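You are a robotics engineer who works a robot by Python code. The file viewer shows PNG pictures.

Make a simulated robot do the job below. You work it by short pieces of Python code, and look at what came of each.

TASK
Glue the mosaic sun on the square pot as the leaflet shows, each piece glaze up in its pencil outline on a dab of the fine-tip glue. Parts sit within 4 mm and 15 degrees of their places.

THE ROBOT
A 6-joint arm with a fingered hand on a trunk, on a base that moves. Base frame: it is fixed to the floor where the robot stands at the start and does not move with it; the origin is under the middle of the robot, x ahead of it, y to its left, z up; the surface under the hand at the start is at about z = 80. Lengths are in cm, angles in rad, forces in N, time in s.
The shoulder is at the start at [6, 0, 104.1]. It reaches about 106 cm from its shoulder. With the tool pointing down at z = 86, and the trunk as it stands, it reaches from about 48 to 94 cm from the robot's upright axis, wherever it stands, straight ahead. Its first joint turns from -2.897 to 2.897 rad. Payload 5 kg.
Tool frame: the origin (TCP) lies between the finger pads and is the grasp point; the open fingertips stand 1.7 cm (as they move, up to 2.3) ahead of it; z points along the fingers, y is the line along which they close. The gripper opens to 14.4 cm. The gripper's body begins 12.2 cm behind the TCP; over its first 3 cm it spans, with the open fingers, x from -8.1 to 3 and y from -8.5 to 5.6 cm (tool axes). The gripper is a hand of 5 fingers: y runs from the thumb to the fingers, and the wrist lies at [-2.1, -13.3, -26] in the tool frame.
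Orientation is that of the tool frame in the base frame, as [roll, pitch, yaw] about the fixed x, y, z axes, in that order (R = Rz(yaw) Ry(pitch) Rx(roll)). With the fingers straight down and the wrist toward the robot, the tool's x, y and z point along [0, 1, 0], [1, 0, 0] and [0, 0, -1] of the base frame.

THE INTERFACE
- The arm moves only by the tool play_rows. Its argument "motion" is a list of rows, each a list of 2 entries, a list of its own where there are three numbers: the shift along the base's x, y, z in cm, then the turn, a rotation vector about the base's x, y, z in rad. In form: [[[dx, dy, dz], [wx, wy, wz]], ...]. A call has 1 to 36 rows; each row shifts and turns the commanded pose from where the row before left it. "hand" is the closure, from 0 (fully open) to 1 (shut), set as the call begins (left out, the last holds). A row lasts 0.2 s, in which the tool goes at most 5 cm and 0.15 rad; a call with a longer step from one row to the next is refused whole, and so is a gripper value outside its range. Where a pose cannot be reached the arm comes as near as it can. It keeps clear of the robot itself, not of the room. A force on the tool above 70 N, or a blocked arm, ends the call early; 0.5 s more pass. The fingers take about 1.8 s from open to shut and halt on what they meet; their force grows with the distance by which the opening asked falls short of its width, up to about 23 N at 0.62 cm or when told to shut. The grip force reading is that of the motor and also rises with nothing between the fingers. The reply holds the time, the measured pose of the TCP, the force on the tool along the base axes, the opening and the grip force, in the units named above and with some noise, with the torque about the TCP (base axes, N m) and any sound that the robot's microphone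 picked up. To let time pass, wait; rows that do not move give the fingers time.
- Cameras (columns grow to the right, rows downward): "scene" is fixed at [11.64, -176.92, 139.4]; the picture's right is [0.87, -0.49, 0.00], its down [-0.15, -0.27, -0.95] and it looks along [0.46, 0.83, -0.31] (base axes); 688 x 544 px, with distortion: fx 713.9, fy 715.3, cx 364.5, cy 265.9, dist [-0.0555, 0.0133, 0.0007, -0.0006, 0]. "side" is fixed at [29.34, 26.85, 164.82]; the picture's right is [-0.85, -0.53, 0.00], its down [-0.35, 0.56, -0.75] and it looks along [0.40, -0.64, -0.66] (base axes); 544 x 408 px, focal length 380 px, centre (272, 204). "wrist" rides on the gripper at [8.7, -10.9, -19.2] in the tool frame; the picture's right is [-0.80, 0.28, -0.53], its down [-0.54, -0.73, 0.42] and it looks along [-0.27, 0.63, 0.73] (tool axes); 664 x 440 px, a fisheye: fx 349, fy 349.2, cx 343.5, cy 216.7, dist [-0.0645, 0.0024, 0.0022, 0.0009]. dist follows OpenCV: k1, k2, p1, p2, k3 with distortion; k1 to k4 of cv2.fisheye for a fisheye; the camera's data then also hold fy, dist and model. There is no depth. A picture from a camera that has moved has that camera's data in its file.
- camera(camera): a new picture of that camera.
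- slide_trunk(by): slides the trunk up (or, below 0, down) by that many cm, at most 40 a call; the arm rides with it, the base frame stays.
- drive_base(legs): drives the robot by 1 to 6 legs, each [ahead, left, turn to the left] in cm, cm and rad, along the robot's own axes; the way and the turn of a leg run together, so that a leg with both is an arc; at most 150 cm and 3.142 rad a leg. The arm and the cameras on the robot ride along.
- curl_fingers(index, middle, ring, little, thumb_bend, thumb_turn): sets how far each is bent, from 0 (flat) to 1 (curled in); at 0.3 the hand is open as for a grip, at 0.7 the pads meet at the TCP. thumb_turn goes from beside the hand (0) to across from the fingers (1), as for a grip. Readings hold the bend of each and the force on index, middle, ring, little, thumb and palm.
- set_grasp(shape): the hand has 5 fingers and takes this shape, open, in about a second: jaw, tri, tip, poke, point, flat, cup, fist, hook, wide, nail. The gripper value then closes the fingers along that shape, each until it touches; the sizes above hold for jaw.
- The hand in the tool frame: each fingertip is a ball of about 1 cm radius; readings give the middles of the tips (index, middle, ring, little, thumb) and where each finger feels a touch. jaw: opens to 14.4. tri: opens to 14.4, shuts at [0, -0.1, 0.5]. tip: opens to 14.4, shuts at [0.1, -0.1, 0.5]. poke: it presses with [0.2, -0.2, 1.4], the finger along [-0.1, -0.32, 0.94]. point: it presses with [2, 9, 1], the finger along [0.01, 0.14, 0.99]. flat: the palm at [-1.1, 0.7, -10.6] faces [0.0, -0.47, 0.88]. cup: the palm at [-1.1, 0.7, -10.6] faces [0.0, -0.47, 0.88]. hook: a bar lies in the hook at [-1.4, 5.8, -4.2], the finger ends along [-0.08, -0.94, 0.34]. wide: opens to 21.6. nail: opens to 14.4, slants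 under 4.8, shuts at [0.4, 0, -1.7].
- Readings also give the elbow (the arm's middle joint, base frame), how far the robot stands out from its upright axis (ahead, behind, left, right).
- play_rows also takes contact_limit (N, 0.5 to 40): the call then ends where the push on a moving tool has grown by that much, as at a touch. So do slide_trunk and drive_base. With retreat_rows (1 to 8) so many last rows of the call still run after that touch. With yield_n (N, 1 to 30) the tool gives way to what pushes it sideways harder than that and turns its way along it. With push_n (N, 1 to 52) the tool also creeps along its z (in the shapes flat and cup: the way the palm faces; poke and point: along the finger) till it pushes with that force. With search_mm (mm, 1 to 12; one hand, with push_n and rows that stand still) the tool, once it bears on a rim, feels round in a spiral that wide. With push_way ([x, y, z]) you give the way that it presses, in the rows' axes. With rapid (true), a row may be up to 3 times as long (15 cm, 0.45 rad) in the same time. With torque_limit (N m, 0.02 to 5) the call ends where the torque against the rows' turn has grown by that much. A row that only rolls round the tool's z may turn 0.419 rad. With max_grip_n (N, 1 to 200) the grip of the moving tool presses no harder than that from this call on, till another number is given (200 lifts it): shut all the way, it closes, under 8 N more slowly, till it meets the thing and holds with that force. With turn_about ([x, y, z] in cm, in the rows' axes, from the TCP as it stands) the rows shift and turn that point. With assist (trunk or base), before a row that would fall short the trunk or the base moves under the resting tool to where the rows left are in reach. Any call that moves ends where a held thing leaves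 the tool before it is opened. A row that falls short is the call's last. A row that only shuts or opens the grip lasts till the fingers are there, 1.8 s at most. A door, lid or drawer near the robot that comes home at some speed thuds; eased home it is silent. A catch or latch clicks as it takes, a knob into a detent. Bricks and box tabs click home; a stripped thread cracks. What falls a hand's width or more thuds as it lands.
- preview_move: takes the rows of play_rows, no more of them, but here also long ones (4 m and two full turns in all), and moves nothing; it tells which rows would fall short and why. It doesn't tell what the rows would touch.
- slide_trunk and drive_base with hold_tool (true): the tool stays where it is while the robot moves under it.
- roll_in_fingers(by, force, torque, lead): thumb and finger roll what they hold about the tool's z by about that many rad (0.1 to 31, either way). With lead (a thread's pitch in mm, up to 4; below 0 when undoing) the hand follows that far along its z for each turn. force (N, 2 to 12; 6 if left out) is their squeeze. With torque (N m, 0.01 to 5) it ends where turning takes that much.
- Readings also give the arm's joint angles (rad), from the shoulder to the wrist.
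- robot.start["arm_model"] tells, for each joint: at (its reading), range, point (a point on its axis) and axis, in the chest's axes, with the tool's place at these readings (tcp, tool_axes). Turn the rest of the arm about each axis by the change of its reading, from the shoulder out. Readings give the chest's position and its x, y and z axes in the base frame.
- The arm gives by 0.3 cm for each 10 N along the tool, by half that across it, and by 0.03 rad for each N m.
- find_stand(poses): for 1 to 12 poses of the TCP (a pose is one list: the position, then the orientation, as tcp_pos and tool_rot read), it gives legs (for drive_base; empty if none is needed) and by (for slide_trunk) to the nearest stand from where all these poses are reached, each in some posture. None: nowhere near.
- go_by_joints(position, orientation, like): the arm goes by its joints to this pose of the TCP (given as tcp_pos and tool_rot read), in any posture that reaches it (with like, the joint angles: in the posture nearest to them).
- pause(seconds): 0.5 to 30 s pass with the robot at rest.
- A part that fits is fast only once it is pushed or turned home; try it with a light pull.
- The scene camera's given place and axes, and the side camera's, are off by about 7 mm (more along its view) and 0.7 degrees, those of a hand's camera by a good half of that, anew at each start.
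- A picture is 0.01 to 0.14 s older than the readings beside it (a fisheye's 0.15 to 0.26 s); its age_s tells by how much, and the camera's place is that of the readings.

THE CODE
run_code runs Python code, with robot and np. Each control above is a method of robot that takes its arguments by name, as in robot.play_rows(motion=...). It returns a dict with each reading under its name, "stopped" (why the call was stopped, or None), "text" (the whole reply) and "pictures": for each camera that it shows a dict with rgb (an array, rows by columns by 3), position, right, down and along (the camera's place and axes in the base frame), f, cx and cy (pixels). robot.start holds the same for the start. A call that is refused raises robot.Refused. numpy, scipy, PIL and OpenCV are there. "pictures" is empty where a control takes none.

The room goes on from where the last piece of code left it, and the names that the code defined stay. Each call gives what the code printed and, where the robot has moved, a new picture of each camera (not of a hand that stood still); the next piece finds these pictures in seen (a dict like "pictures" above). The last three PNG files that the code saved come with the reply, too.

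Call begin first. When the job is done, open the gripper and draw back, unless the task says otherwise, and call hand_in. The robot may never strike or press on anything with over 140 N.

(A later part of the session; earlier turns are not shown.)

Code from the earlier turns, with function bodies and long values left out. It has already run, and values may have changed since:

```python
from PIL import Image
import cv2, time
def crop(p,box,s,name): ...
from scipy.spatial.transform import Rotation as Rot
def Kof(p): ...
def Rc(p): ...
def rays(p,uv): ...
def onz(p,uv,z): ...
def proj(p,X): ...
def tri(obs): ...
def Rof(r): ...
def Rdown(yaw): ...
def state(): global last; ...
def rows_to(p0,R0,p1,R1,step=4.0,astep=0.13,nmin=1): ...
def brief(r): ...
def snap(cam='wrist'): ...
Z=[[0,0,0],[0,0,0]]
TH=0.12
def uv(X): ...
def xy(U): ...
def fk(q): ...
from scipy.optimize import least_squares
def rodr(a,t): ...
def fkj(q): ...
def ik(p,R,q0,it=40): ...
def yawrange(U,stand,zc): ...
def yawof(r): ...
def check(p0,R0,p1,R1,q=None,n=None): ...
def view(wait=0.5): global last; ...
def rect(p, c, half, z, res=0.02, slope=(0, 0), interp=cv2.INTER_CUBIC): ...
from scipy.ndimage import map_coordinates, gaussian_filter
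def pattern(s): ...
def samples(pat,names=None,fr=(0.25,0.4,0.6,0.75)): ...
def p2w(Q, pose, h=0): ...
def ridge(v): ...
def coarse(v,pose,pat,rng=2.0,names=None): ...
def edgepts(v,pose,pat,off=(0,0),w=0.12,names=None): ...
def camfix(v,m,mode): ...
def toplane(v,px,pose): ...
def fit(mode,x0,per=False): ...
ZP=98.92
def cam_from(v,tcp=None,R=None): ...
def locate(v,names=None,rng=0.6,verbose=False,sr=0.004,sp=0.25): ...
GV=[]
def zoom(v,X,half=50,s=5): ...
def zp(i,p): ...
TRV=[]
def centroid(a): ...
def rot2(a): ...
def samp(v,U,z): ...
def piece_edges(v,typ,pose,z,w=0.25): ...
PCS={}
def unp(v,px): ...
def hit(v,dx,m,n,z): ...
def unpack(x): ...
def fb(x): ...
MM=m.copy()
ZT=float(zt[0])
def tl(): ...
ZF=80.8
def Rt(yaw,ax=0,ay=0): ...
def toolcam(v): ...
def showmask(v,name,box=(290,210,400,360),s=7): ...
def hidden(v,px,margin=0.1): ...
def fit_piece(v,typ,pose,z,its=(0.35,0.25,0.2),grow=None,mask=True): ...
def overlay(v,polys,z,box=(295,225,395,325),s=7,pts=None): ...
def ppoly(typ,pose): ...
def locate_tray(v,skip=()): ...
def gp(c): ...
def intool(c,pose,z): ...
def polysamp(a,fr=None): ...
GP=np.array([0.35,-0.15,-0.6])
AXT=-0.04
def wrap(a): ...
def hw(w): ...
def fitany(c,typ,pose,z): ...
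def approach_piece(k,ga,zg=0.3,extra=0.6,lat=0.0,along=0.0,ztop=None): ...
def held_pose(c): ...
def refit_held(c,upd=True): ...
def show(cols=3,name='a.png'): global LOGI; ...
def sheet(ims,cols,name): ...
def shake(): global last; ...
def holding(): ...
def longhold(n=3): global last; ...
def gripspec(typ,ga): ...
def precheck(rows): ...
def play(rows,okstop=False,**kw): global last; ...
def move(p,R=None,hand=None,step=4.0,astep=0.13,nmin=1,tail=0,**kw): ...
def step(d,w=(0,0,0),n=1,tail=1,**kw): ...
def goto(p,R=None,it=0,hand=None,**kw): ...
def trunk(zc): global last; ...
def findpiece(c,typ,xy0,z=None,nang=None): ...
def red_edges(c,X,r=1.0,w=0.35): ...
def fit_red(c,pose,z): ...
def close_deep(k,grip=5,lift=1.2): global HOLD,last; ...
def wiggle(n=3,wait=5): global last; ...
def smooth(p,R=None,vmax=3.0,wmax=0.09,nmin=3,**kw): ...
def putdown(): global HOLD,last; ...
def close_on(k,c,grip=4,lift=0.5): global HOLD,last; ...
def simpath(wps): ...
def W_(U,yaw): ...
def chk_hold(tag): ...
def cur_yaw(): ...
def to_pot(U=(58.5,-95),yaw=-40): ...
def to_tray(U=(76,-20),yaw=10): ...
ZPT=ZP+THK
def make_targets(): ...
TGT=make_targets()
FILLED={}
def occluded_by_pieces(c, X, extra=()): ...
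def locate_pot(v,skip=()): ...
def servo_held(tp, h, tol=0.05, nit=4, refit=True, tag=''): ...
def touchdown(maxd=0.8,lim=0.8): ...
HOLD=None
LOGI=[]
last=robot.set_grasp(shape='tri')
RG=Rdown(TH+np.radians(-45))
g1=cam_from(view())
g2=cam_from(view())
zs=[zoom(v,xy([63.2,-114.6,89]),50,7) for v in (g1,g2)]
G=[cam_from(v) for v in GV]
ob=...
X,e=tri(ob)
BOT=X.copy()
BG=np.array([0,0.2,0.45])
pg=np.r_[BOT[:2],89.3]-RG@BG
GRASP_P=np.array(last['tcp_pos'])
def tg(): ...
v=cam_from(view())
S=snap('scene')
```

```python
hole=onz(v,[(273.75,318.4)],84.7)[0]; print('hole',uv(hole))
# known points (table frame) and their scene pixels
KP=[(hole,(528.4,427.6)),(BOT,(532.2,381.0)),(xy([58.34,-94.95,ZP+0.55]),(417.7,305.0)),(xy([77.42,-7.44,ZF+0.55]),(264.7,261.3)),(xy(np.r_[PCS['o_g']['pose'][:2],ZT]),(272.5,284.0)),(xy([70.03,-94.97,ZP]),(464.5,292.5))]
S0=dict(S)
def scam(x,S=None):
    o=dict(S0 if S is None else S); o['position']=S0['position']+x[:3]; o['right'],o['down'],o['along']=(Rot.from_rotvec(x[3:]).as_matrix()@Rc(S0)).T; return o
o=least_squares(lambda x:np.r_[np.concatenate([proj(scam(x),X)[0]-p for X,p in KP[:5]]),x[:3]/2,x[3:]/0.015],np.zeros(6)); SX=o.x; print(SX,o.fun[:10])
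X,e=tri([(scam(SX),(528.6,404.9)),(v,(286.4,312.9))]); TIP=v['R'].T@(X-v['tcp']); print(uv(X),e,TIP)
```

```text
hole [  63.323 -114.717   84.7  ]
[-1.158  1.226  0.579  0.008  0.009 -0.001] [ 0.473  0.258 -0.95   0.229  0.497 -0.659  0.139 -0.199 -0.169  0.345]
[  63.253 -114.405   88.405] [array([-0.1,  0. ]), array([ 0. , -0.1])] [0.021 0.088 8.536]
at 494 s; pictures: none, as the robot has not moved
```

```python
def tip_at(c): return uv(c['tcp']+c['R']@TIP)
smooth(np.array(last['tcp_pos'])+[0,0,102.5+8.5-last['tcp_pos'][2]],RG,vmax=4)
smooth(xy(np.r_[TGT['R'][:2],102.5])-RG@TIP,RG,vmax=4)
def servo_tip(t,h,nit=3,tol=0.07):
    for i in range(nit+1):
        c=locate_pot(view()); e=np.r_[t[:2],ZP+h]-tip_at(c)
        if (np.linalg.norm(e[:2])<tol and abs(e[2])<0.15) or i==nit: break
        step(xy(e),n=int(np.ceil(np.linalg.norm(e)/1.0)))
    print('tip err',e,c['n']); return c
c=servo_tip(TGT['R'],0.5)
def tipshots(c=None):
    c=c or cam_from(view()); S=snap('scene'); X=c['tcp']+c['R']@TIP; a=proj(scam(SX),X)[0].round().astype(int); b=proj(c,X)[0].round().astype(int)
    return [np.array(Image.fromarray(S['rgb']).crop((a[0]-20,a[1]-25,a[0]+20,a[1]+15)).resize((400,400),Image.BICUBIC)),np.array(Image.fromarray(c['rgb']).crop((b[0]-25,b[1]-20,b[0]+15,b[1]+20)).resize((400,400),Image.BICUBIC))]
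ims=tipshots(c)
play([[[0,0,-0.05],[0,0,0]]]*20,contact_limit=0.8,okstop=True); print(last['text'])
c=locate_pot(view()); print(tip_at(c),TGT['R']); ims+=tipshots(c)
step((0,0,1.5),n=2); ims+=tipshots()
sheet(ims[::2]+ims[1::2],3,'a.png')
```

```text
tip err [ 0.029  0.026 -0.072] (153, 0)
clock: 505.1
tcp_pos: [81.1, -85.98, 107.13]
tool_rot: [-3.138, 0.008, 0.906]
force: [-0.1, 0.4, 0.2]
ft_torque: [0.01, 0.01, 0.02]
width: 2.91
finger_force: 3.4
shape: tri
bend: [0.62, 0.62, 1.0, 1.0, 0.61, 1.0]
finger forces: [1.9, 2.5, 0.0, 0.0, 3.9, 0.0]
fingertips: [[1.2, 2.43, 0.48], [-1.2, 2.34, 0.64], [-3.65, -0.77, -8.82], [-5.28, -0.97, -9.63], [0.01, -2.67, 0.42]]
touch: [[0.92, 1.59, 0.51], [-0.92, 1.64, 0.59], -, -, [0.02, -1.66, 0.43]]
joint angles: [0.721, 0.346, 0.0, 1.477, -0.278, 0.789, -0.103]
elbow: [35.76, -56.1, 139.97]
joints allow a turn about the tool's z of: [1.571, -1.571]
trunk travel left (down, up): [-48.8, 10.2]
robot x, y, heading: [17.29, -47.83, 0.119]
stands out: [65.5, 31.9, 31.9, 53.8]
chest position: [17.07, -48.0, 107.78]
chest axes: [[0.9931, 0.1173, -0.0009], [-0.1173, 0.9931, 0.0007], [0.0009, -0.0006, 1.0]]
stopped in row 20: the force on the tool changed by as much as was asked; the commanded pose now lies on the row's line, as far along as the tool got
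[ 70.067 -95.054  98.547] [ 70.031 -94.97    0.   ]
at 507 s; pictures: scene, wrist, side, a.png
```

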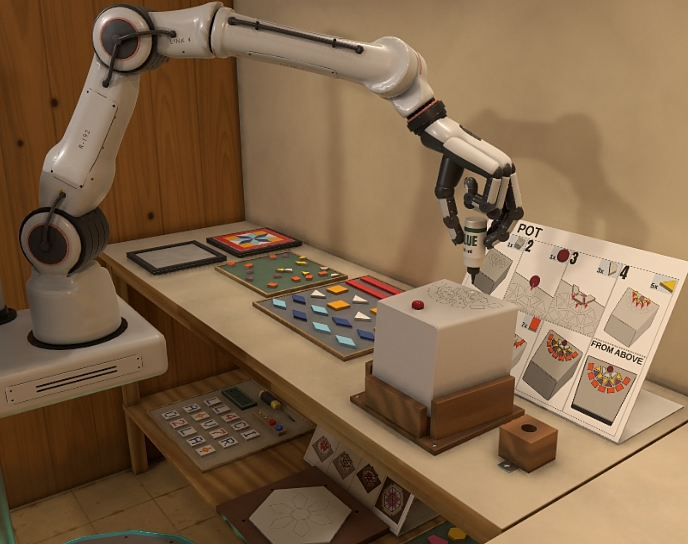

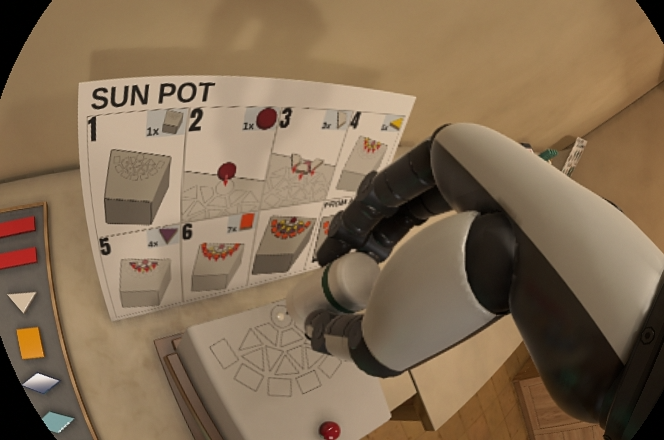

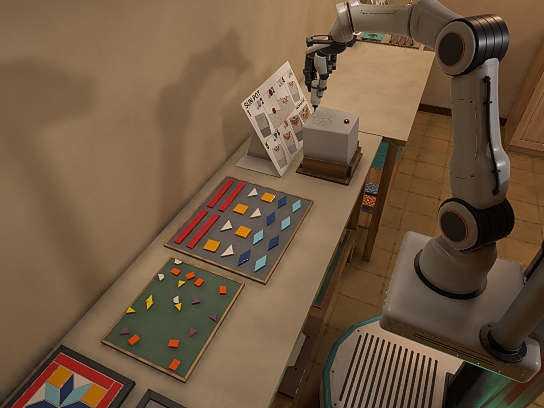

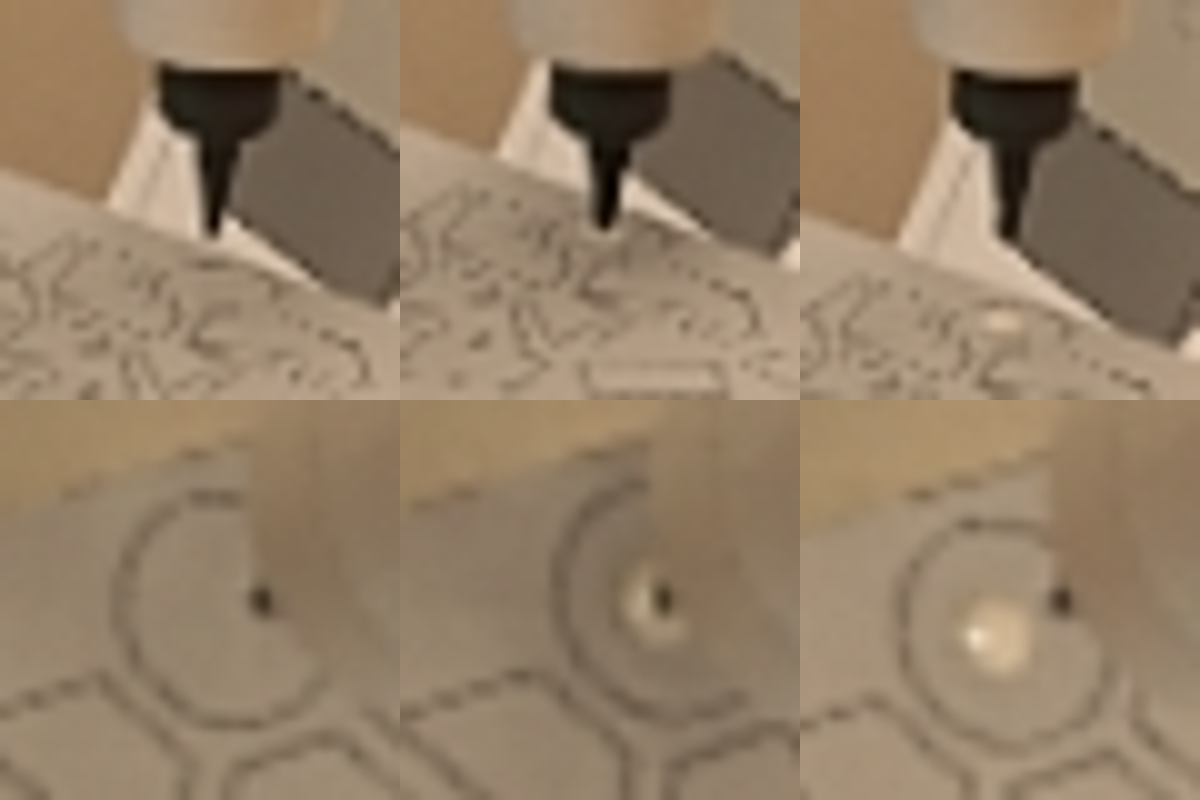

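```python
TDAB={'R':505}
TIP=np.array([0.0,0.1,8.35])
HOLE=hole.copy()
def find_hole(c):
    im=rect(c,uv(HOLE)[:2],2.0,84.7,0.025).astype(float).sum(2); m=(im<110).astype(np.uint8)
    n,lab,st,cen=cv2.connectedComponentsWithStats(m); i=lab[80,80]
    if i==0: return None,0
    area=st[i,4]*0.025**2; return xy([uv(HOLE)[0]+2-(cen[i][1]+.5)*0.025,uv(HOLE)[1]+2-(cen[i][0]+.5)*0.025,84.7]),area
def return_bottle():
    global last
    p=np.array(last['tcp_pos']); smooth(np.r_[p[:2],111.5],vmax=4)
    smooth(np.r_[GRASP_P[:2],111.5],RG,vmax=4.8,wmax=0.14)
    smooth(np.r_[GRASP_P[:2],GRASP_P[2]+7.5],RG,vmax=4.8)
    for i in range(3):
        c=cam_from(view()); h,a=find_hole(c); 
        if h is None or not 2.6<a<4.6: print('hole?',a); raise RuntimeError('hole not seen')
        e=(h-(c['tcp']+c['R']@np.array([TIP[0],TIP[1],6.5])))[:2]; print('hole',uv(h),round(a,2),e)
        if np.linalg.norm(e)<0.1: break
        step(np.r_[e*0.9,0])
    step((0,0,-4.5),n=3,tail=0)
    play([[[0,0,-0.4],[0,0,0]]]*10,contact_limit=2.0,okstop=True); tg(); dz=last['tcp_pos'][2]-GRASP_P[2]; print('seat dz',dz,last['stopped'])
    if dz>0.45: raise RuntimeError('bottle not seated')
    play([Z]*3,hand=hw(6.0)); smooth(np.array(last['tcp_pos'])+[0,0,104.5-last['tcp_pos'][2]],vmax=4)
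return_bottle(); print(last['clock'])
```

```text
hole [  63.306 -114.831   84.7  ] 3.95 [-0.216 -0.301]
hole [  63.427 -114.65    84.7  ] 4.05 [0.103 0.033]
hole [  63.365 -114.66    84.7  ] 3.87 [0.033 0.015]
[  76.5  -106.14   89.89] F [-0.7, 0.3, -0.4] ff [2.0, 2.6, 0.0, 0.0, 4.1, 0.0] w 2.91 g 4.6 touch [[0.81, 1.61, 0.53], [-0.89, 1.66, 0.56], [0.07, -1.72, 0.36]]
seat dz 0.060000000000002274 stopped in row 10: the force on the tool changed by as much as was asked; the commanded pose now lies on the row's line, as far along as the tool got
520.7
at 521 s; pictures: scene, wrist, side
```

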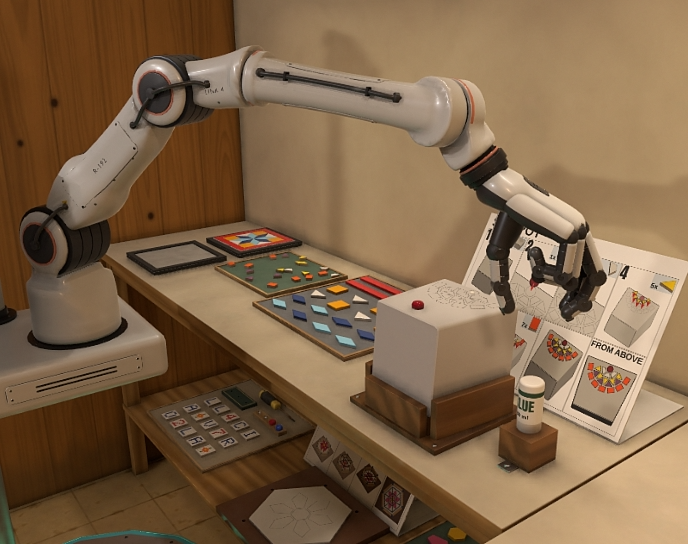

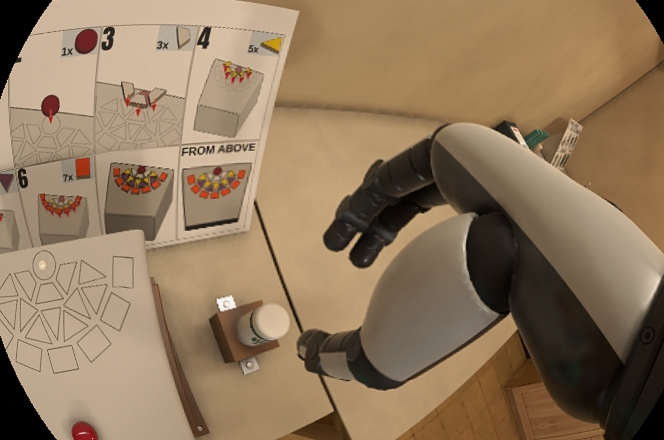

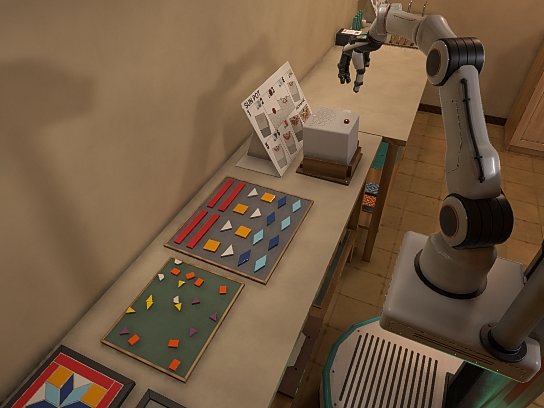

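```python
def surf(k):
    return (ZF,ZT,locate_tray) if PCS[k]['surf']=='tray' else (ZP,ZPT,locate_pot)
def locate_tray(v,skip=()):
    c=cam_from(v); obs=[]
    for k,pc in PCS.items():
        if k in skip or pc['t']=='R' or pc.get('gone') or pc['surf']!='tray': continue
        if np.linalg.norm(xy(np.r_[pc['pose'][:2],ZT])-c['position'])>36: continue
        r=fit_piece(c,pc['t'],pc['pose'],ZT,its=(0.3,0.2))
        if r and r['frac']>0.75 and r['rms']<0.03 and np.linalg.norm(r['pose'][:2]-pc['pose'][:2])<0.35:
            obs.append((unp(v,proj(c,xy(np.r_[r['pose'][:2],ZT]))),pc['pose'][:2]))
    dx=np.zeros(6)
    if obs:
        n=np.vstack([a for a,b in obs]); B=np.array([b for a,b in obs])
        dx=least_squares(lambda x:np.r_[((hit(v,x,MM,n,ZT)-B)/0.03).ravel(),x[:3]/0.07,x[3:]/0.0015],dx,loss='soft_l1').x
    c=cam_from(v,v['tcp']+dx[:3],Rot.from_rotvec(dx[3:]).as_matrix()@v['R']); c['dx']=dx; c['n']=len(obs); return c
def approach_piece(k,ga,zg=0.42,extra=0.6,lat=0.0,along=0.0,gc=None,L=None):
    pc=PCS[k]; typ=pc['t']; ZS,ZTT,loc=surf(k); g_,L_=gripspec(typ,ga); gc=g_ if gc is None else np.array(gc); L=L or L_
    def target(pose,zz):
        Rg=Rt(pose[2]+ga+TH,AXT); t=xy(np.r_[pose[:2]+rot2(pose[2])@gc,ZS+zz]); t[:2]+=(Rg@np.array([lat,along,0]))[:2]; return t,Rg
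    t,Rg=target(pc['pose'],3.0)
    smooth(t-Rg@GP,Rg,hand=hw(L+extra),vmax=4.8,wmax=0.14)
    t,Rg=target(pc['pose'],1.2+(0.4 if typ=='R' else 0)); move(t-Rg@GP,Rg,nmin=2)
    for i in range(6):
        c=loc(view(),[k]); r=fitany(c,typ,pc['pose'],ZTT); pose=pc['pose']
        if r is not None and r['frac']>0.45: pose=r['pose']
        t,Rg=target(pose,zg); e=t-gp(c); et=c['R'].T@e
        if i==0 and np.linalg.norm(e[:2])>0.2: step(np.r_[e[:2],0]); e[:2]=0
        if i>0 and abs(et[0])<0.07 and abs(et[1])<0.12 and abs(e[2])<0.055: break
        if i==5: break
        step(e*(1 if i==0 else 0.8),Rot.from_matrix(Rg@c['R'].T).as_rotvec()*0.7,n=3 if i==0 else 1)
        if max(last['finger forces'])>1.0: tl(); step((0,0,1),n=2); raise RuntimeError('finger touches something')
    pc['pose']=pose
    print('approach',k,'it',i,'err',e,'frac',None if r is None else round(r['frac'],2),'n',c['n'],'pose',pose)
    LOGI.append(overlay(c,[ppoly(typ,pose)],ZTT,pts=None if r is None else r['px'][r['ok']]))
    return c
def close_on(k,c,grip=4,lift=0.5,settle=1.0):
    global last,HOLD
    pc=PCS[k]; it=intool(c,pc['pose'],surf(k)[1]); HOLD=dict(k=k,t=pc['t'],p=it[:3],a=it[3]); print('before',it)
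    play([Z]*3,hand=1.0,max_grip_n=grip,okstop=True); tl()
    step((0,0,lift),n=6,tail=0,okstop=True)
    if holding(): c=cam_from(view(settle))
    tl()
    if not holding():
        print('LOST'); play([Z]*3,hand=hw(2.8)); step((0,0,1.0),n=2); HOLD=None; return False
    if HOLD['p'][2]<-0.78: HOLD['p'][2]=-0.78
    refit_held(c); pc['gone']=True; return True
def carry(tp,h=1.6):
    # move the held piece over pose tp, underside h above the pot
    c=cam_from(view()) if False else dict(tcp=np.array(last['tcp_pos']),R=Rof(last))
    pose,z=held_pose(c); ea=0 if HOLD['t']=='R' else wrap(tp[2]-pose[2])
    R1=Rot.from_euler('z',ea).as_matrix()@c['R']
    if z<ZPT+h-0.2: smooth(c['tcp']+[0,0,ZPT+h-z],vmax=1.0); chk_hold('rise')
    smooth(xy(np.r_[tp[:2],ZPT+h])-R1@HOLD['p'],R1,vmax=2.5); chk_hold('carry')
last=robot.set_grasp(shape='nail')
PCS['red']['pose'][2]=0
c=approach_piece('red',np.radians(-60),zg=0.42,extra=0.7)
if close_on('red',c):
    carry(TGT['R'],1.0); c=servo_held(TGT['R'],0.45,tag='hover')
    pose,z=held_pose(c); LOGI.append(overlay(c,[ppoly('R',pose),(ppoly('R',TGT['R']),ZP,(255,0,255))],z))
show(); print(last['clock'])
```

```text
approach red it 1 err [-0.07  -0.017 -0.036] frac 0.75 n (289, 0) pose [ 58.328 -94.978   0.   ]
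before [ 0.284 -0.171 -0.789  0.524]
[ 69.08 -87.73  98.72] [ 3.103 -0.002  0.644] [0.11, 0.04, 0.71] ff 4.9 4.8 touch [[0.22, 0.83, -0.71], [0.26, -1.17, -0.71]] tips [0.41, 1.53, -1.54] [0.29, -1.94, -1.69] w 0.96 g 3.0
[ 69.15 -87.59  99.16] [ 3.103 -0.002  0.644] [-0.1, -0.16, 0.18] ff 4.4 4.3 touch [[0.23, 0.78, -0.72], [0.28, -1.17, -0.7]] tips [0.38, 1.41, -1.51] [0.29, -1.94, -1.69] w 0.93 g 2.8
held [ 0.311 -0.159 -0.779  0.523] frac 0.46 rms 0.028 edges 4
hover servo it 1 err [0.001 0.022 0.031] 0.0 n (52, 0) hold [ 0.378 -0.182 -0.78 ] 0.522
536.8
at 537 s; pictures: scene, wrist, side, a.png
```

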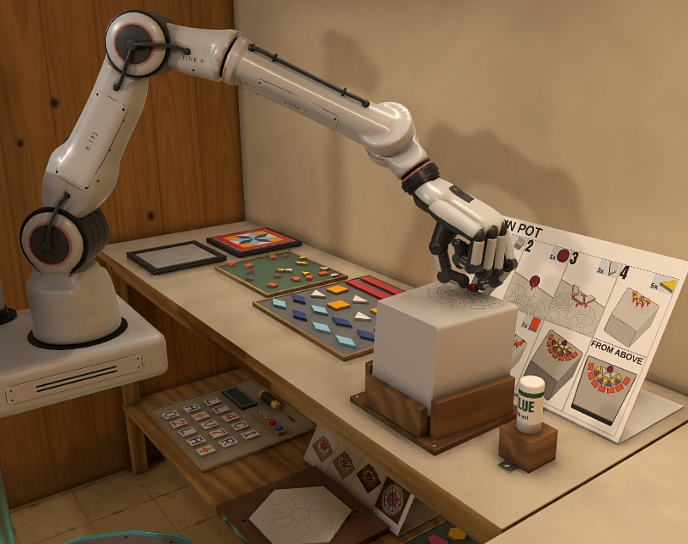

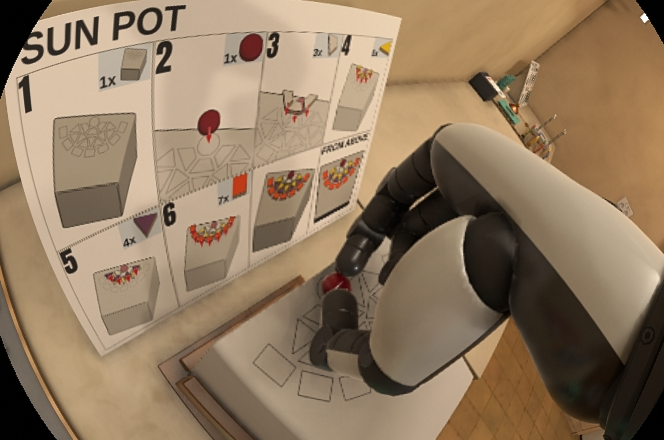

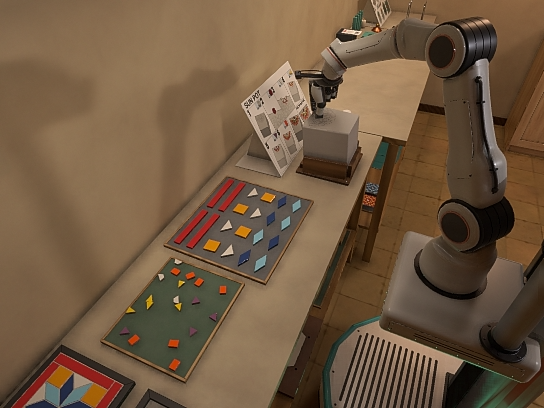

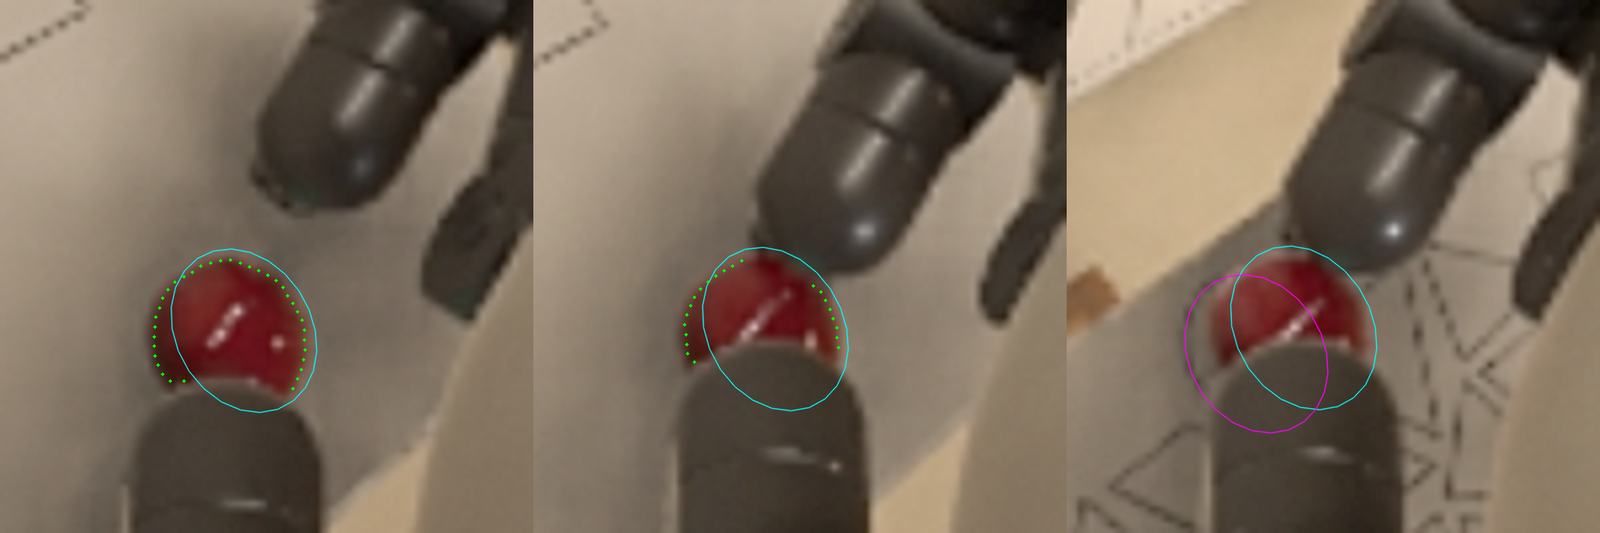

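```python
c,r,hang,st=touchdown(0.9); print(last['text'])
LOGI.append(overlay(c,[(ppoly('R',TGT['R']),ZP,(255,0,255))],ZPT,pts=r['px'][r['ok']]))
print('err',r['pose'][:2]-TGT['R'][:2])
d=c['R'][:,1]*[1,1,0]
for s_ in (0.15,-0.15):
    step(d*s_,n=2,tail=3); tl(); c=locate_pot(view()); r2=fit_red(c,r['pose'],ZPT); print('tcp',uv(c['tcp']),'piece err',r2['pose'][:2]-TGT['R'][:2],last['clock'])
    LOGI.append(overlay(c,[(ppoly('R',TGT['R']),ZP,(255,0,255))],ZPT,pts=r2['px'][r2['ok']]))
show()
```

```text
[ 80.88 -86.17  98.96] [ 3.103 -0.002  0.644] [0.02, 0.24, -0.43] ff 3.2 3.2 touch [[0.26, 0.82, -0.65], [0.25, -1.1, -0.7]] tips [0.49, 1.62, -1.53] [0.29, -1.94, -1.69] w 0.96 g 3.1
touch True hang 0.089 fit on surface (array([ 70.103, -94.934,   0.003]), np.float64(0.54))
clock: 539.6
tcp_pos: [80.88, -86.17, 98.96]
tool_rot: [3.103, -0.002, 0.644]
force: [0.0, 0.5, -0.2]
mean force: [0.02, 0.24, -0.43]
ft_torque: [-0.02, -0.01, 0.01]
width: 0.96
finger_force: 3.1
shape: nail
bend: [0.73, 0.97, 0.99, 1.0, 0.51, 1.0]
finger forces: [3.2, 0.0, 0.1, 0.0, 3.2, 0.0]
fingertips: [[0.49, 1.62, -1.53], [-1.2, -0.48, -7.64], [-3.46, -0.83, -8.71], [-5.18, -1.08, -9.52], [0.29, -1.94, -1.69]]
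touch: [[0.26, 0.82, -0.65], -, -, -, [0.25, -1.1, -0.7]]
joint angles: [0.663, 0.389, 0.0, 1.641, -0.649, 0.597, 0.59]
elbow: [37.42, -55.89, 139.05]
trunk travel left (down, up): [-48.8, 10.2]
robot x, y, heading: [17.29, -47.83, 0.119]
stands out: [64.3, 31.9, 31.9, 52.6]
chest position: [17.02, -47.87, 107.74]
chest axes: [[0.9931, 0.1173, -0.0009], [-0.1173, 0.9931, 0.0007], [0.001, -0.0006, 1.0]]
err [0.071 0.035]
[ 81.07 -86.35  98.9 ] [ 3.103 -0.002  0.644] [-0.17, 0.64, 0.26] ff 3.7 3.7 touch [[0.44, 0.8, -0.71], [0.25, -1.21, -0.76]] tips [0.41, 1.43, -1.4] [0.29, -1.94, -1.69] w 0.87 g 3.2
tcp [ 69.924 -95.379  98.889] piece err [ 0.178 -0.044] 541.2
[ 80.91 -86.19  98.85] [ 3.103 -0.002  0.644] [0.89, -0.26, -0.01] ff 4.1 3.7 touch [[0.4, 0.79, -0.73], [0.28, -1.11, -0.76]] tips [0.42, 1.52, -1.41] [0.39, -1.88, -1.76] w 0.87 g 3.0
tcp [ 69.868 -95.335  98.892] piece err [0.147 0.001] 542.8
at 543 s; pictures: scene, wrist, side, a.png
```

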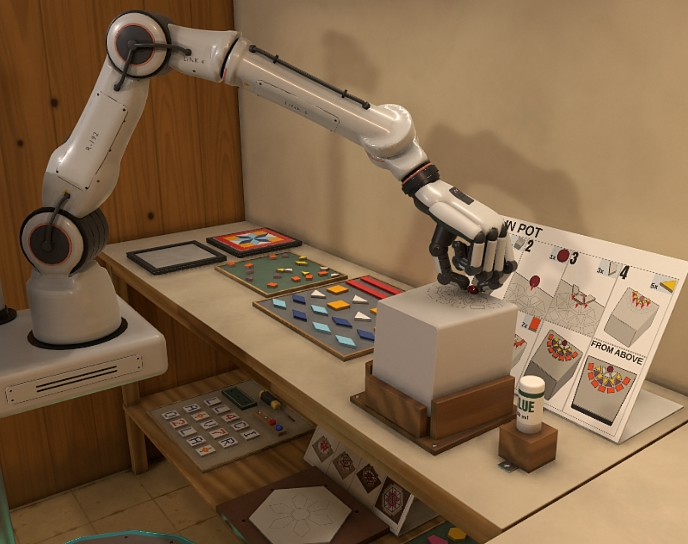

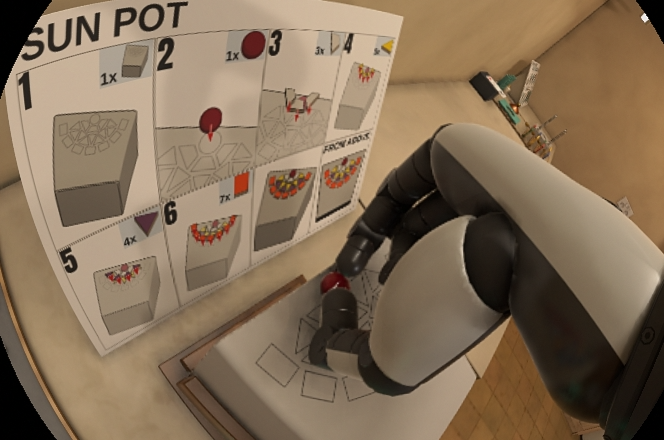

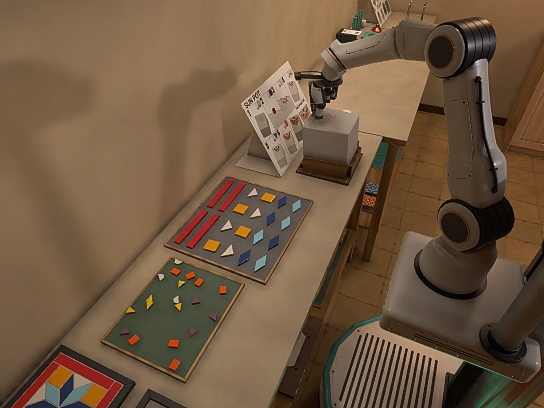

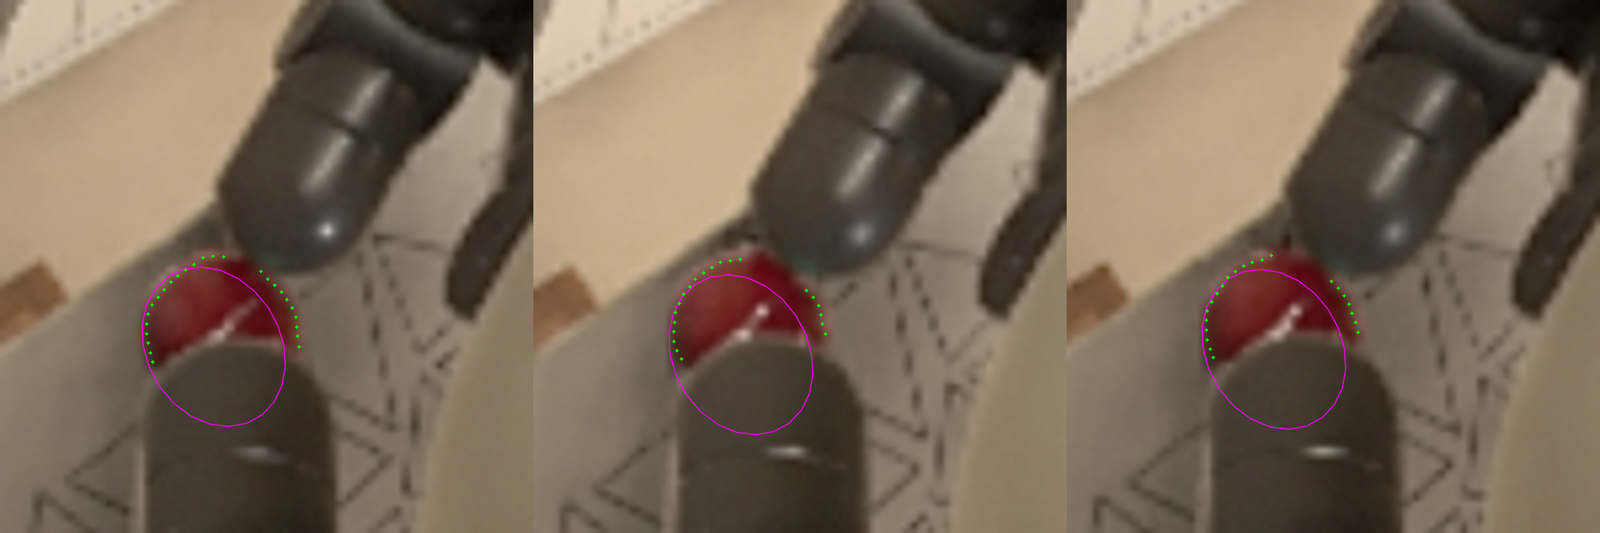

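```python
step(xy([-0.12,0,0]),n=2,tail=3); tl(); c=locate_pot(view()); r2=fit_red(c,r['pose'],ZPT); print('tcp',uv(c['tcp']),'piece err',r2['pose'][:2]-TGT['R'][:2],last['clock'])
play([Z]*3,hand=hw(last['width']+1.0)); print(last['text']); HOLD=None
step((0,0,2),n=3)
PCS['red'].update(pose=r2['pose'],surf='pot',gone=False); FILLED['R']='red'
def overview(yaw=-35,off=(8,0),z=102.5,centre=(67,-95)):
    R=Rt(TH+np.radians(yaw)); p=xy([centre[0],centre[1],0])-R@np.array([off[0],off[1],0]); p[2]=z
    if last['tcp_pos'][2]<101: move(np.r_[last['tcp_pos'][:2],101.5],nmin=2)
    smooth(p,R,vmax=4.8,wmax=0.14); return locate_pot(view())
c=overview(centre=(69,-95)); r=fit_red(c,r2['pose'],ZPT); print(r['pose'][:2]-TGT['R'][:2],last['clock']); PCS['red']['pose']=r['pose']
sheet([rect(c,(67,-95),(5.5,8.5),ZP,0.015)],1,'a.png')
```

```text
[ 80.71 -86.27  98.88] [ 3.104 -0.002  0.644] [0.52, -0.27, 0.19] ff 4.0 3.7 touch [[0.49, 0.86, -0.71], [0.36, -1.19, -0.64]] tips [0.47, 1.49, -1.54] [0.28, -1.93, -1.69] w 0.88 g 3.3
tcp [ 69.706 -95.333  98.89 ] piece err [-0.002  0.021] 544.4
clock: 546.3
tcp_pos: [80.71, -86.28, 98.88]
tool_rot: [3.103, -0.002, 0.644]
force: [0.1, 0.2, -0.4]
mean force: [0.14, -0.13, 0.15]
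ft_torque: [-0.02, -0.01, 0.01]
width: 1.96
finger_force: 0.1
shape: nail
bend: [0.72, 0.93, 0.95, 0.96, 0.51, 1.0]
finger forces: [0.1, 0.0, 0.0, 0.0, 0.0, 0.1]
fingertips: [[0.43, 1.99, -1.58], [-1.13, -0.61, -6.7], [-3.46, -1.02, -7.92], [-5.2, -1.23, -8.78], [0.2, -2.09, -1.68]]
joint angles: [0.667, 0.387, 0.0, 1.644, -0.646, 0.593, 0.586]
elbow: [37.18, -56.14, 139.14]
joints allow a turn about the tool's z of: [1.745, -0.175]
trunk travel left (down, up): [-48.8, 10.2]
robot x, y, heading: [17.29, -47.83, 0.119]
stands out: [64.1, 31.9, 31.9, 52.8]
chest position: [17.02, -47.87, 107.74]
chest axes: [[0.9931, 0.1173, -0.0009], [-0.1173, 0.9931, 0.0007], [0.001, -0.0006, 1.0]]
[0.045 0.044] 550.0
at 550 s; pictures: scene, wrist, side, a.png
```

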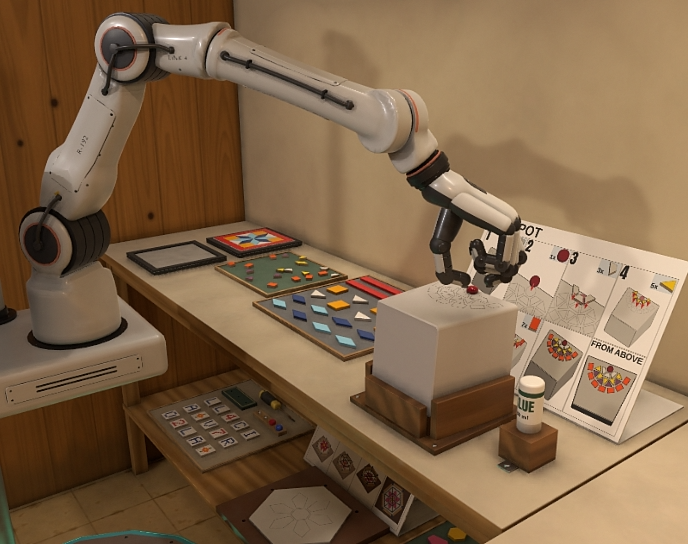

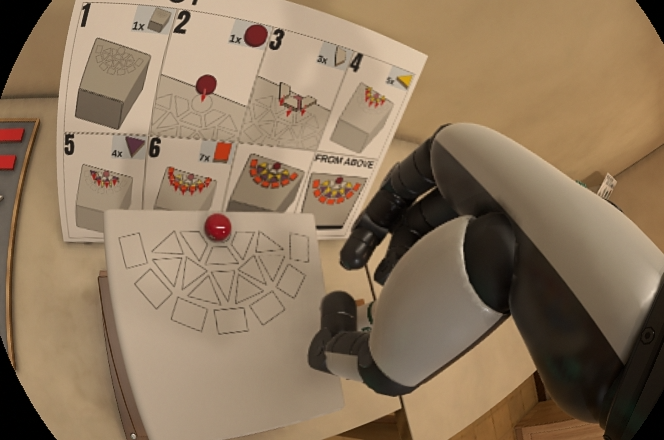

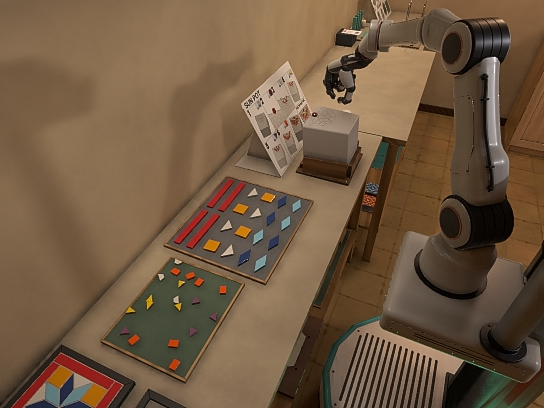

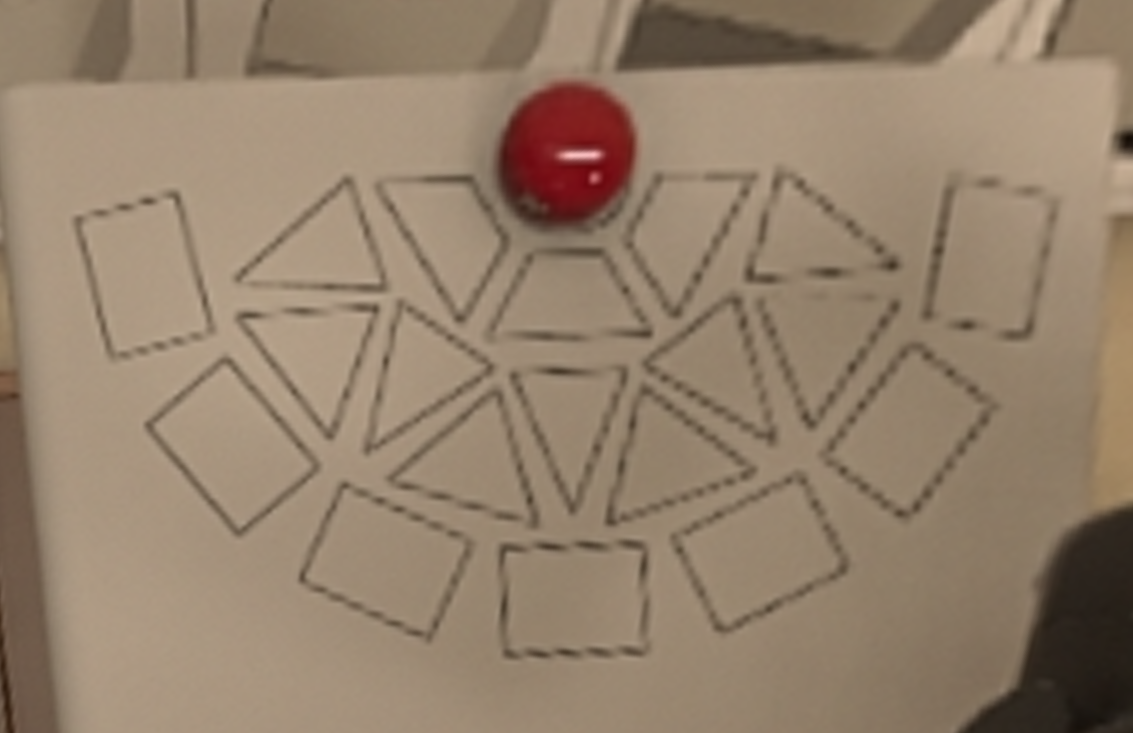

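```python
goto(xy([62,-95,104]),Rdown(TH+np.radians(-40)))
last=robot.set_grasp(shape='poke')
for ax in (0.0,0.25):
    R=Rt(TH+np.radians(-40),ax)
    goto(xy([61,-95,101.3]),R,nmin=2)
    play([[[0,0,-0.1],[0,0,0]]]*15,contact_limit=1.5,okstop=True); last=robot.pause(seconds=0.5); tl()
    step((0,0,1.2),n=2)
```

```text
[ 71.91 -87.09 100.53] [-3.14  -0.001  0.992] [-0.59, 0.24, 0.0] ff 0.7 0.0 touch [[0.82, 0.4, 1.56], None] tips [0.38, -0.05, 0.4] [0.78, -0.48, -5.83] w 0.01 g 0.1
[ 71.91 -86.85 100.61] [-2.89   0.002  0.991] [-0.55, 0.54, 1.47] ff 1.9 0.0 touch [[0.75, 0.48, 1.64], None] tips [0.34, 0.02, 0.47] [0.87, -0.47, -5.73] w 0.01 g 0.1
at 563 s; pictures: scene, wrist, side
```

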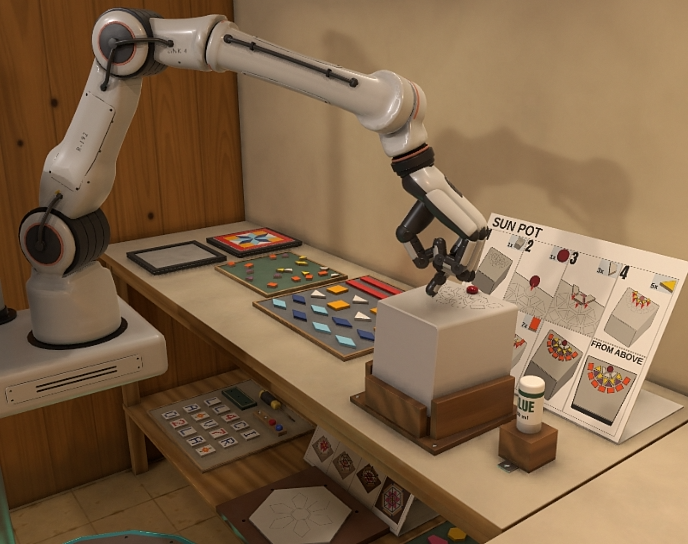

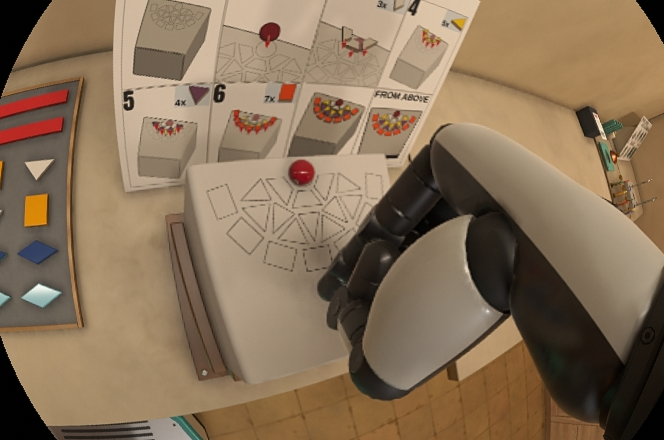

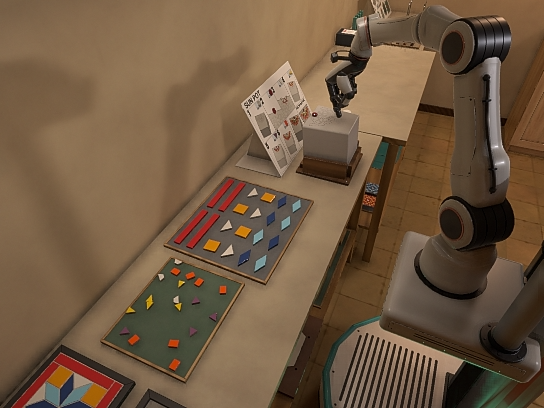

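```python
PK=np.array([0.43,0.45,1.17])
def press(k,yaw=-40,F=3.0,hold=3.0):
    global last
    pc=PCS[k]; red=pc['t']=='R'; R=Rt(TH+np.radians(yaw),0,0.12 if red else 0); top=ZP+(1.3 if red else 0.7)
    pk=np.array([0.36,0.0,0.44])+(np.array([0.0,0.4,1.12]) if red else PK)
    if last['tcp_pos'][2]<top+2.2: move(np.r_[last['tcp_pos'][:2],top+2.6],nmin=2)
    smooth(xy(np.r_[pc['pose'][:2],top+0.9])-R@pk,R,vmax=4,wmax=0.14)
    for i in range(2):
        c=locate_pot(view()); pk=np.array(last['fingertips'][0])+(np.array([0.0,0.4,1.12]) if red else PK); e=xy(np.r_[pc['pose'][:2],top+0.3])-(c['tcp']+c['R']@pk)
        if i and np.linalg.norm(e[:2])<0.1: break
        step(e)
    play([[[0,0,-0.07],[0,0,0]]]*14,contact_limit=1.5,okstop=True); h=(np.array(last['tcp_pos'])+Rof(last)@pk)[2]-ZP
    for i in range(4):
        if last['finger forces'][0]>F-0.6: break
        step((0,0,-0.05),tail=1)
    last=robot.pause(seconds=hold); tc=last.get('touch'); tc=None if not tc or tc[0] is None else uv(np.array(last['tcp_pos'])+Rof(last)@tc[0])-np.r_[pc['pose'][:2],ZP]
    print('press',k,'height',round(h,2),'force',last['finger forces'][0],'at',tc,'t',last['clock'])
    step((0,0,1.2),n=3,tail=0)
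press('red')
goto(xy([68,-101,104]),Rdown(TH+np.radians(-35))); c=locate_pot(view()); r=fit_red(c,PCS['red']['pose'],ZPT); print(r['pose'][:2]-TGT['R'][:2])
```

```text
press red height 1.14 force 4.2 at [ 0.396 -0.116  1.14 ] t 574.1
[0.02  0.029]
at 577 s; pictures: scene, wrist, side
```

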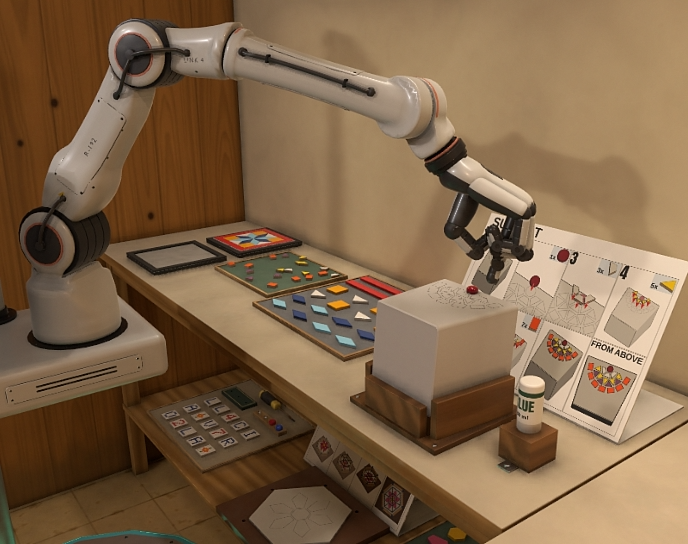

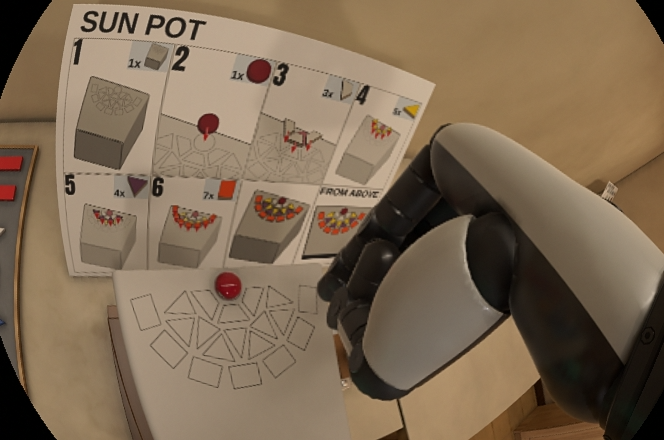

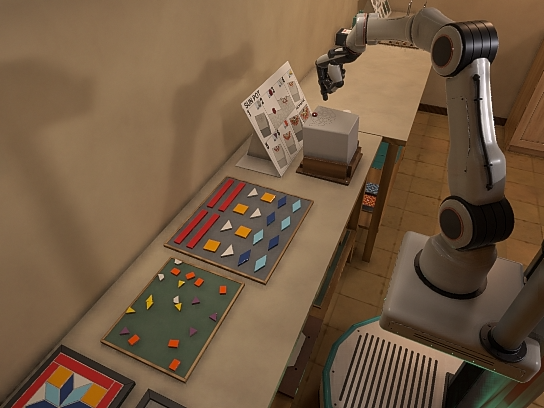

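```python
last=robot.set_grasp(shape='nail')
c=approach_piece('red',np.radians(-60),zg=0.35,extra=0.0)
p0=PCS['red']['pose'].copy(); d=-c['R'][:,1]*[1,1,0]
for i in range(12):
    step(d*0.07,tail=0); c=locate_pot(view()); r=fit_red(c,p0,ZPT); mv=r['pose'][:2]-p0[:2]
    print(i,last['clock'],'finger',last['finger forces'][0],'moved',mv,last['mean force'])
    if last['finger forces'][0]>1.2 or np.linalg.norm(mv)>0.11: break
step(-d*0.3); step((0,0,2),n=3); LOGI=[]
```

```text
approach red it 1 err [ 0.076 -0.024  0.037] frac 0.67 n (47, 0) pose [ 70.031 -94.961   0.003]
0 583.6 finger 0.0 moved [-0.02  0.  ] [0.23, 0.25, 0.11]
1 584.4 finger 0.1 moved [-0.018 -0.006] [-0.04, 0.2, 0.17]
2 585.4 finger 0.0 moved [-0.011  0.   ] [-0.19, -0.19, 0.08]
3 586.3 finger 0.0 moved [-0.025  0.014] [0.29, 0.08, -0.11]
4 587.3 finger 0.1 moved [-0.022  0.001] [-0.06, 0.01, 0.11]
5 588.1 finger 0.1 moved [-0.026  0.004] [-0.11, -0.15, -0.41]
6 589.0 finger 0.1 moved [-0.031 -0.001] [0.16, 0.34, 0.2]
7 589.9 finger 0.5 moved [-0.019  0.012] [0.02, -0.35, 0.47]
8 591.1 finger 2.3 moved [-0.023  0.005] [0.44, -1.67, 0.74]
at 593 s; pictures: scene, wrist, side
```

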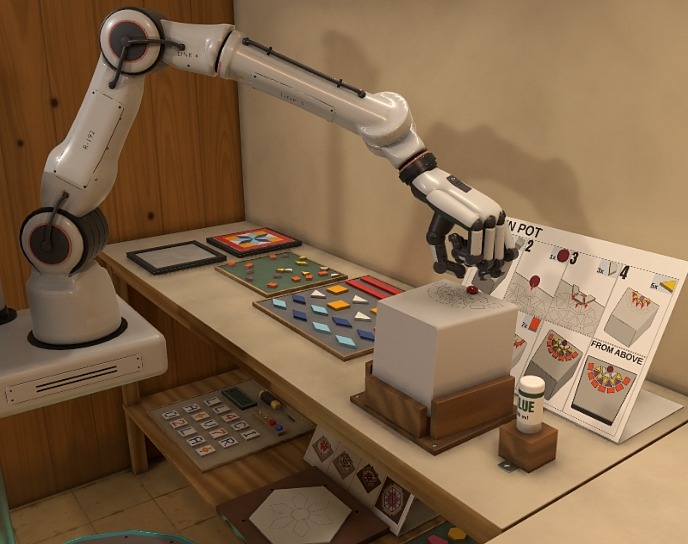

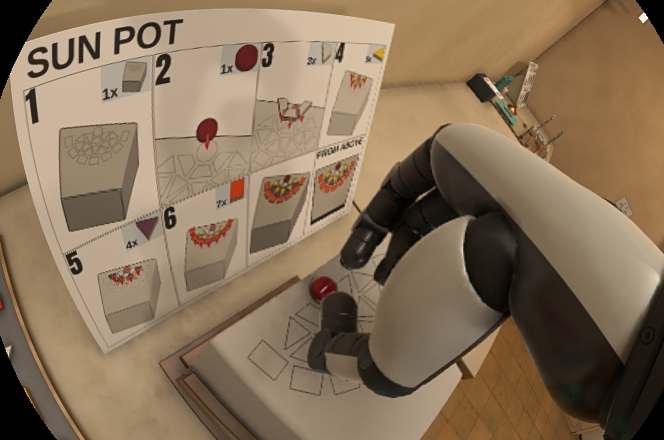

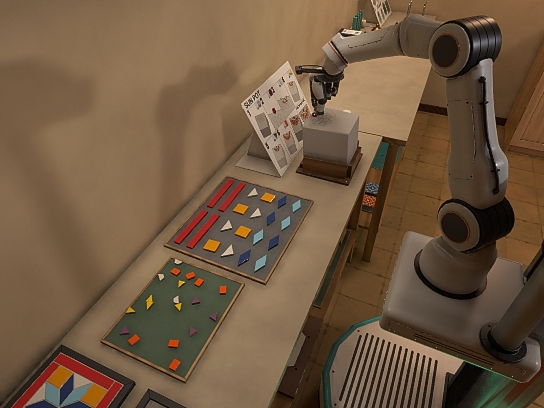

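```python
PCS['red']['fixed']=True
to_tray((84,-32),5)
vs=[locate_tray(view())]
for U,yaw in [((90,-36,85),0),((76,-33,85),0),((86,-14,85),15)]:
    smooth(*W_(U,yaw),vmax=4.8); vs.append(locate_tray(view()))
TCc=[cam_from(v) for v in TRV]
# rim profile across the back rim and the right rim, for several assumed heights
for z in (80.8,81.0,81.2,81.4):
    out=[]
    for c in [vs[0],vs[1],vs[2],TCc[0]]:
        t=np.arange(87,90.5,0.02); C=samp(c,np.stack([np.c_[t,np.full(len(t),vv_)] for vv_ in (-18,-18.5,-19,-19.5)]),z).mean(0); g=C[:,0]-C[:,1]
        j=np.argmax(g>(g[:10].mean()+g.max())/2); d=np.gradient(gaussian_filter(g,2)); j2=j+5+np.argmin(d[j+5:j+60]); out.append((round(t[j],2),round(t[j2],2)))
    print(z,[(float(a),float(b)) for a,b in out])
sheet([rect(c,(84,-24),(6.5,8),ZT,0.025) for c in vs[:3]],3,'a.png')
```

```text
80.8 [(88.42, 89.06), (88.4, 89.0), (88.42, 89.1), (88.52, 89.14)]
81.0 [(88.28, 88.9), (88.32, 88.92), (88.2, 88.88), (88.38, 89.0)]
81.2 [(88.14, 88.76), (88.22, 88.82), (88.0, 88.64), (88.24, 88.86)]
81.4 [(88.0, 88.6), (88.14, 88.72), (87.8, 88.44), (88.1, 88.72)]
at 609 s; pictures: scene, wrist, side, a.png
```

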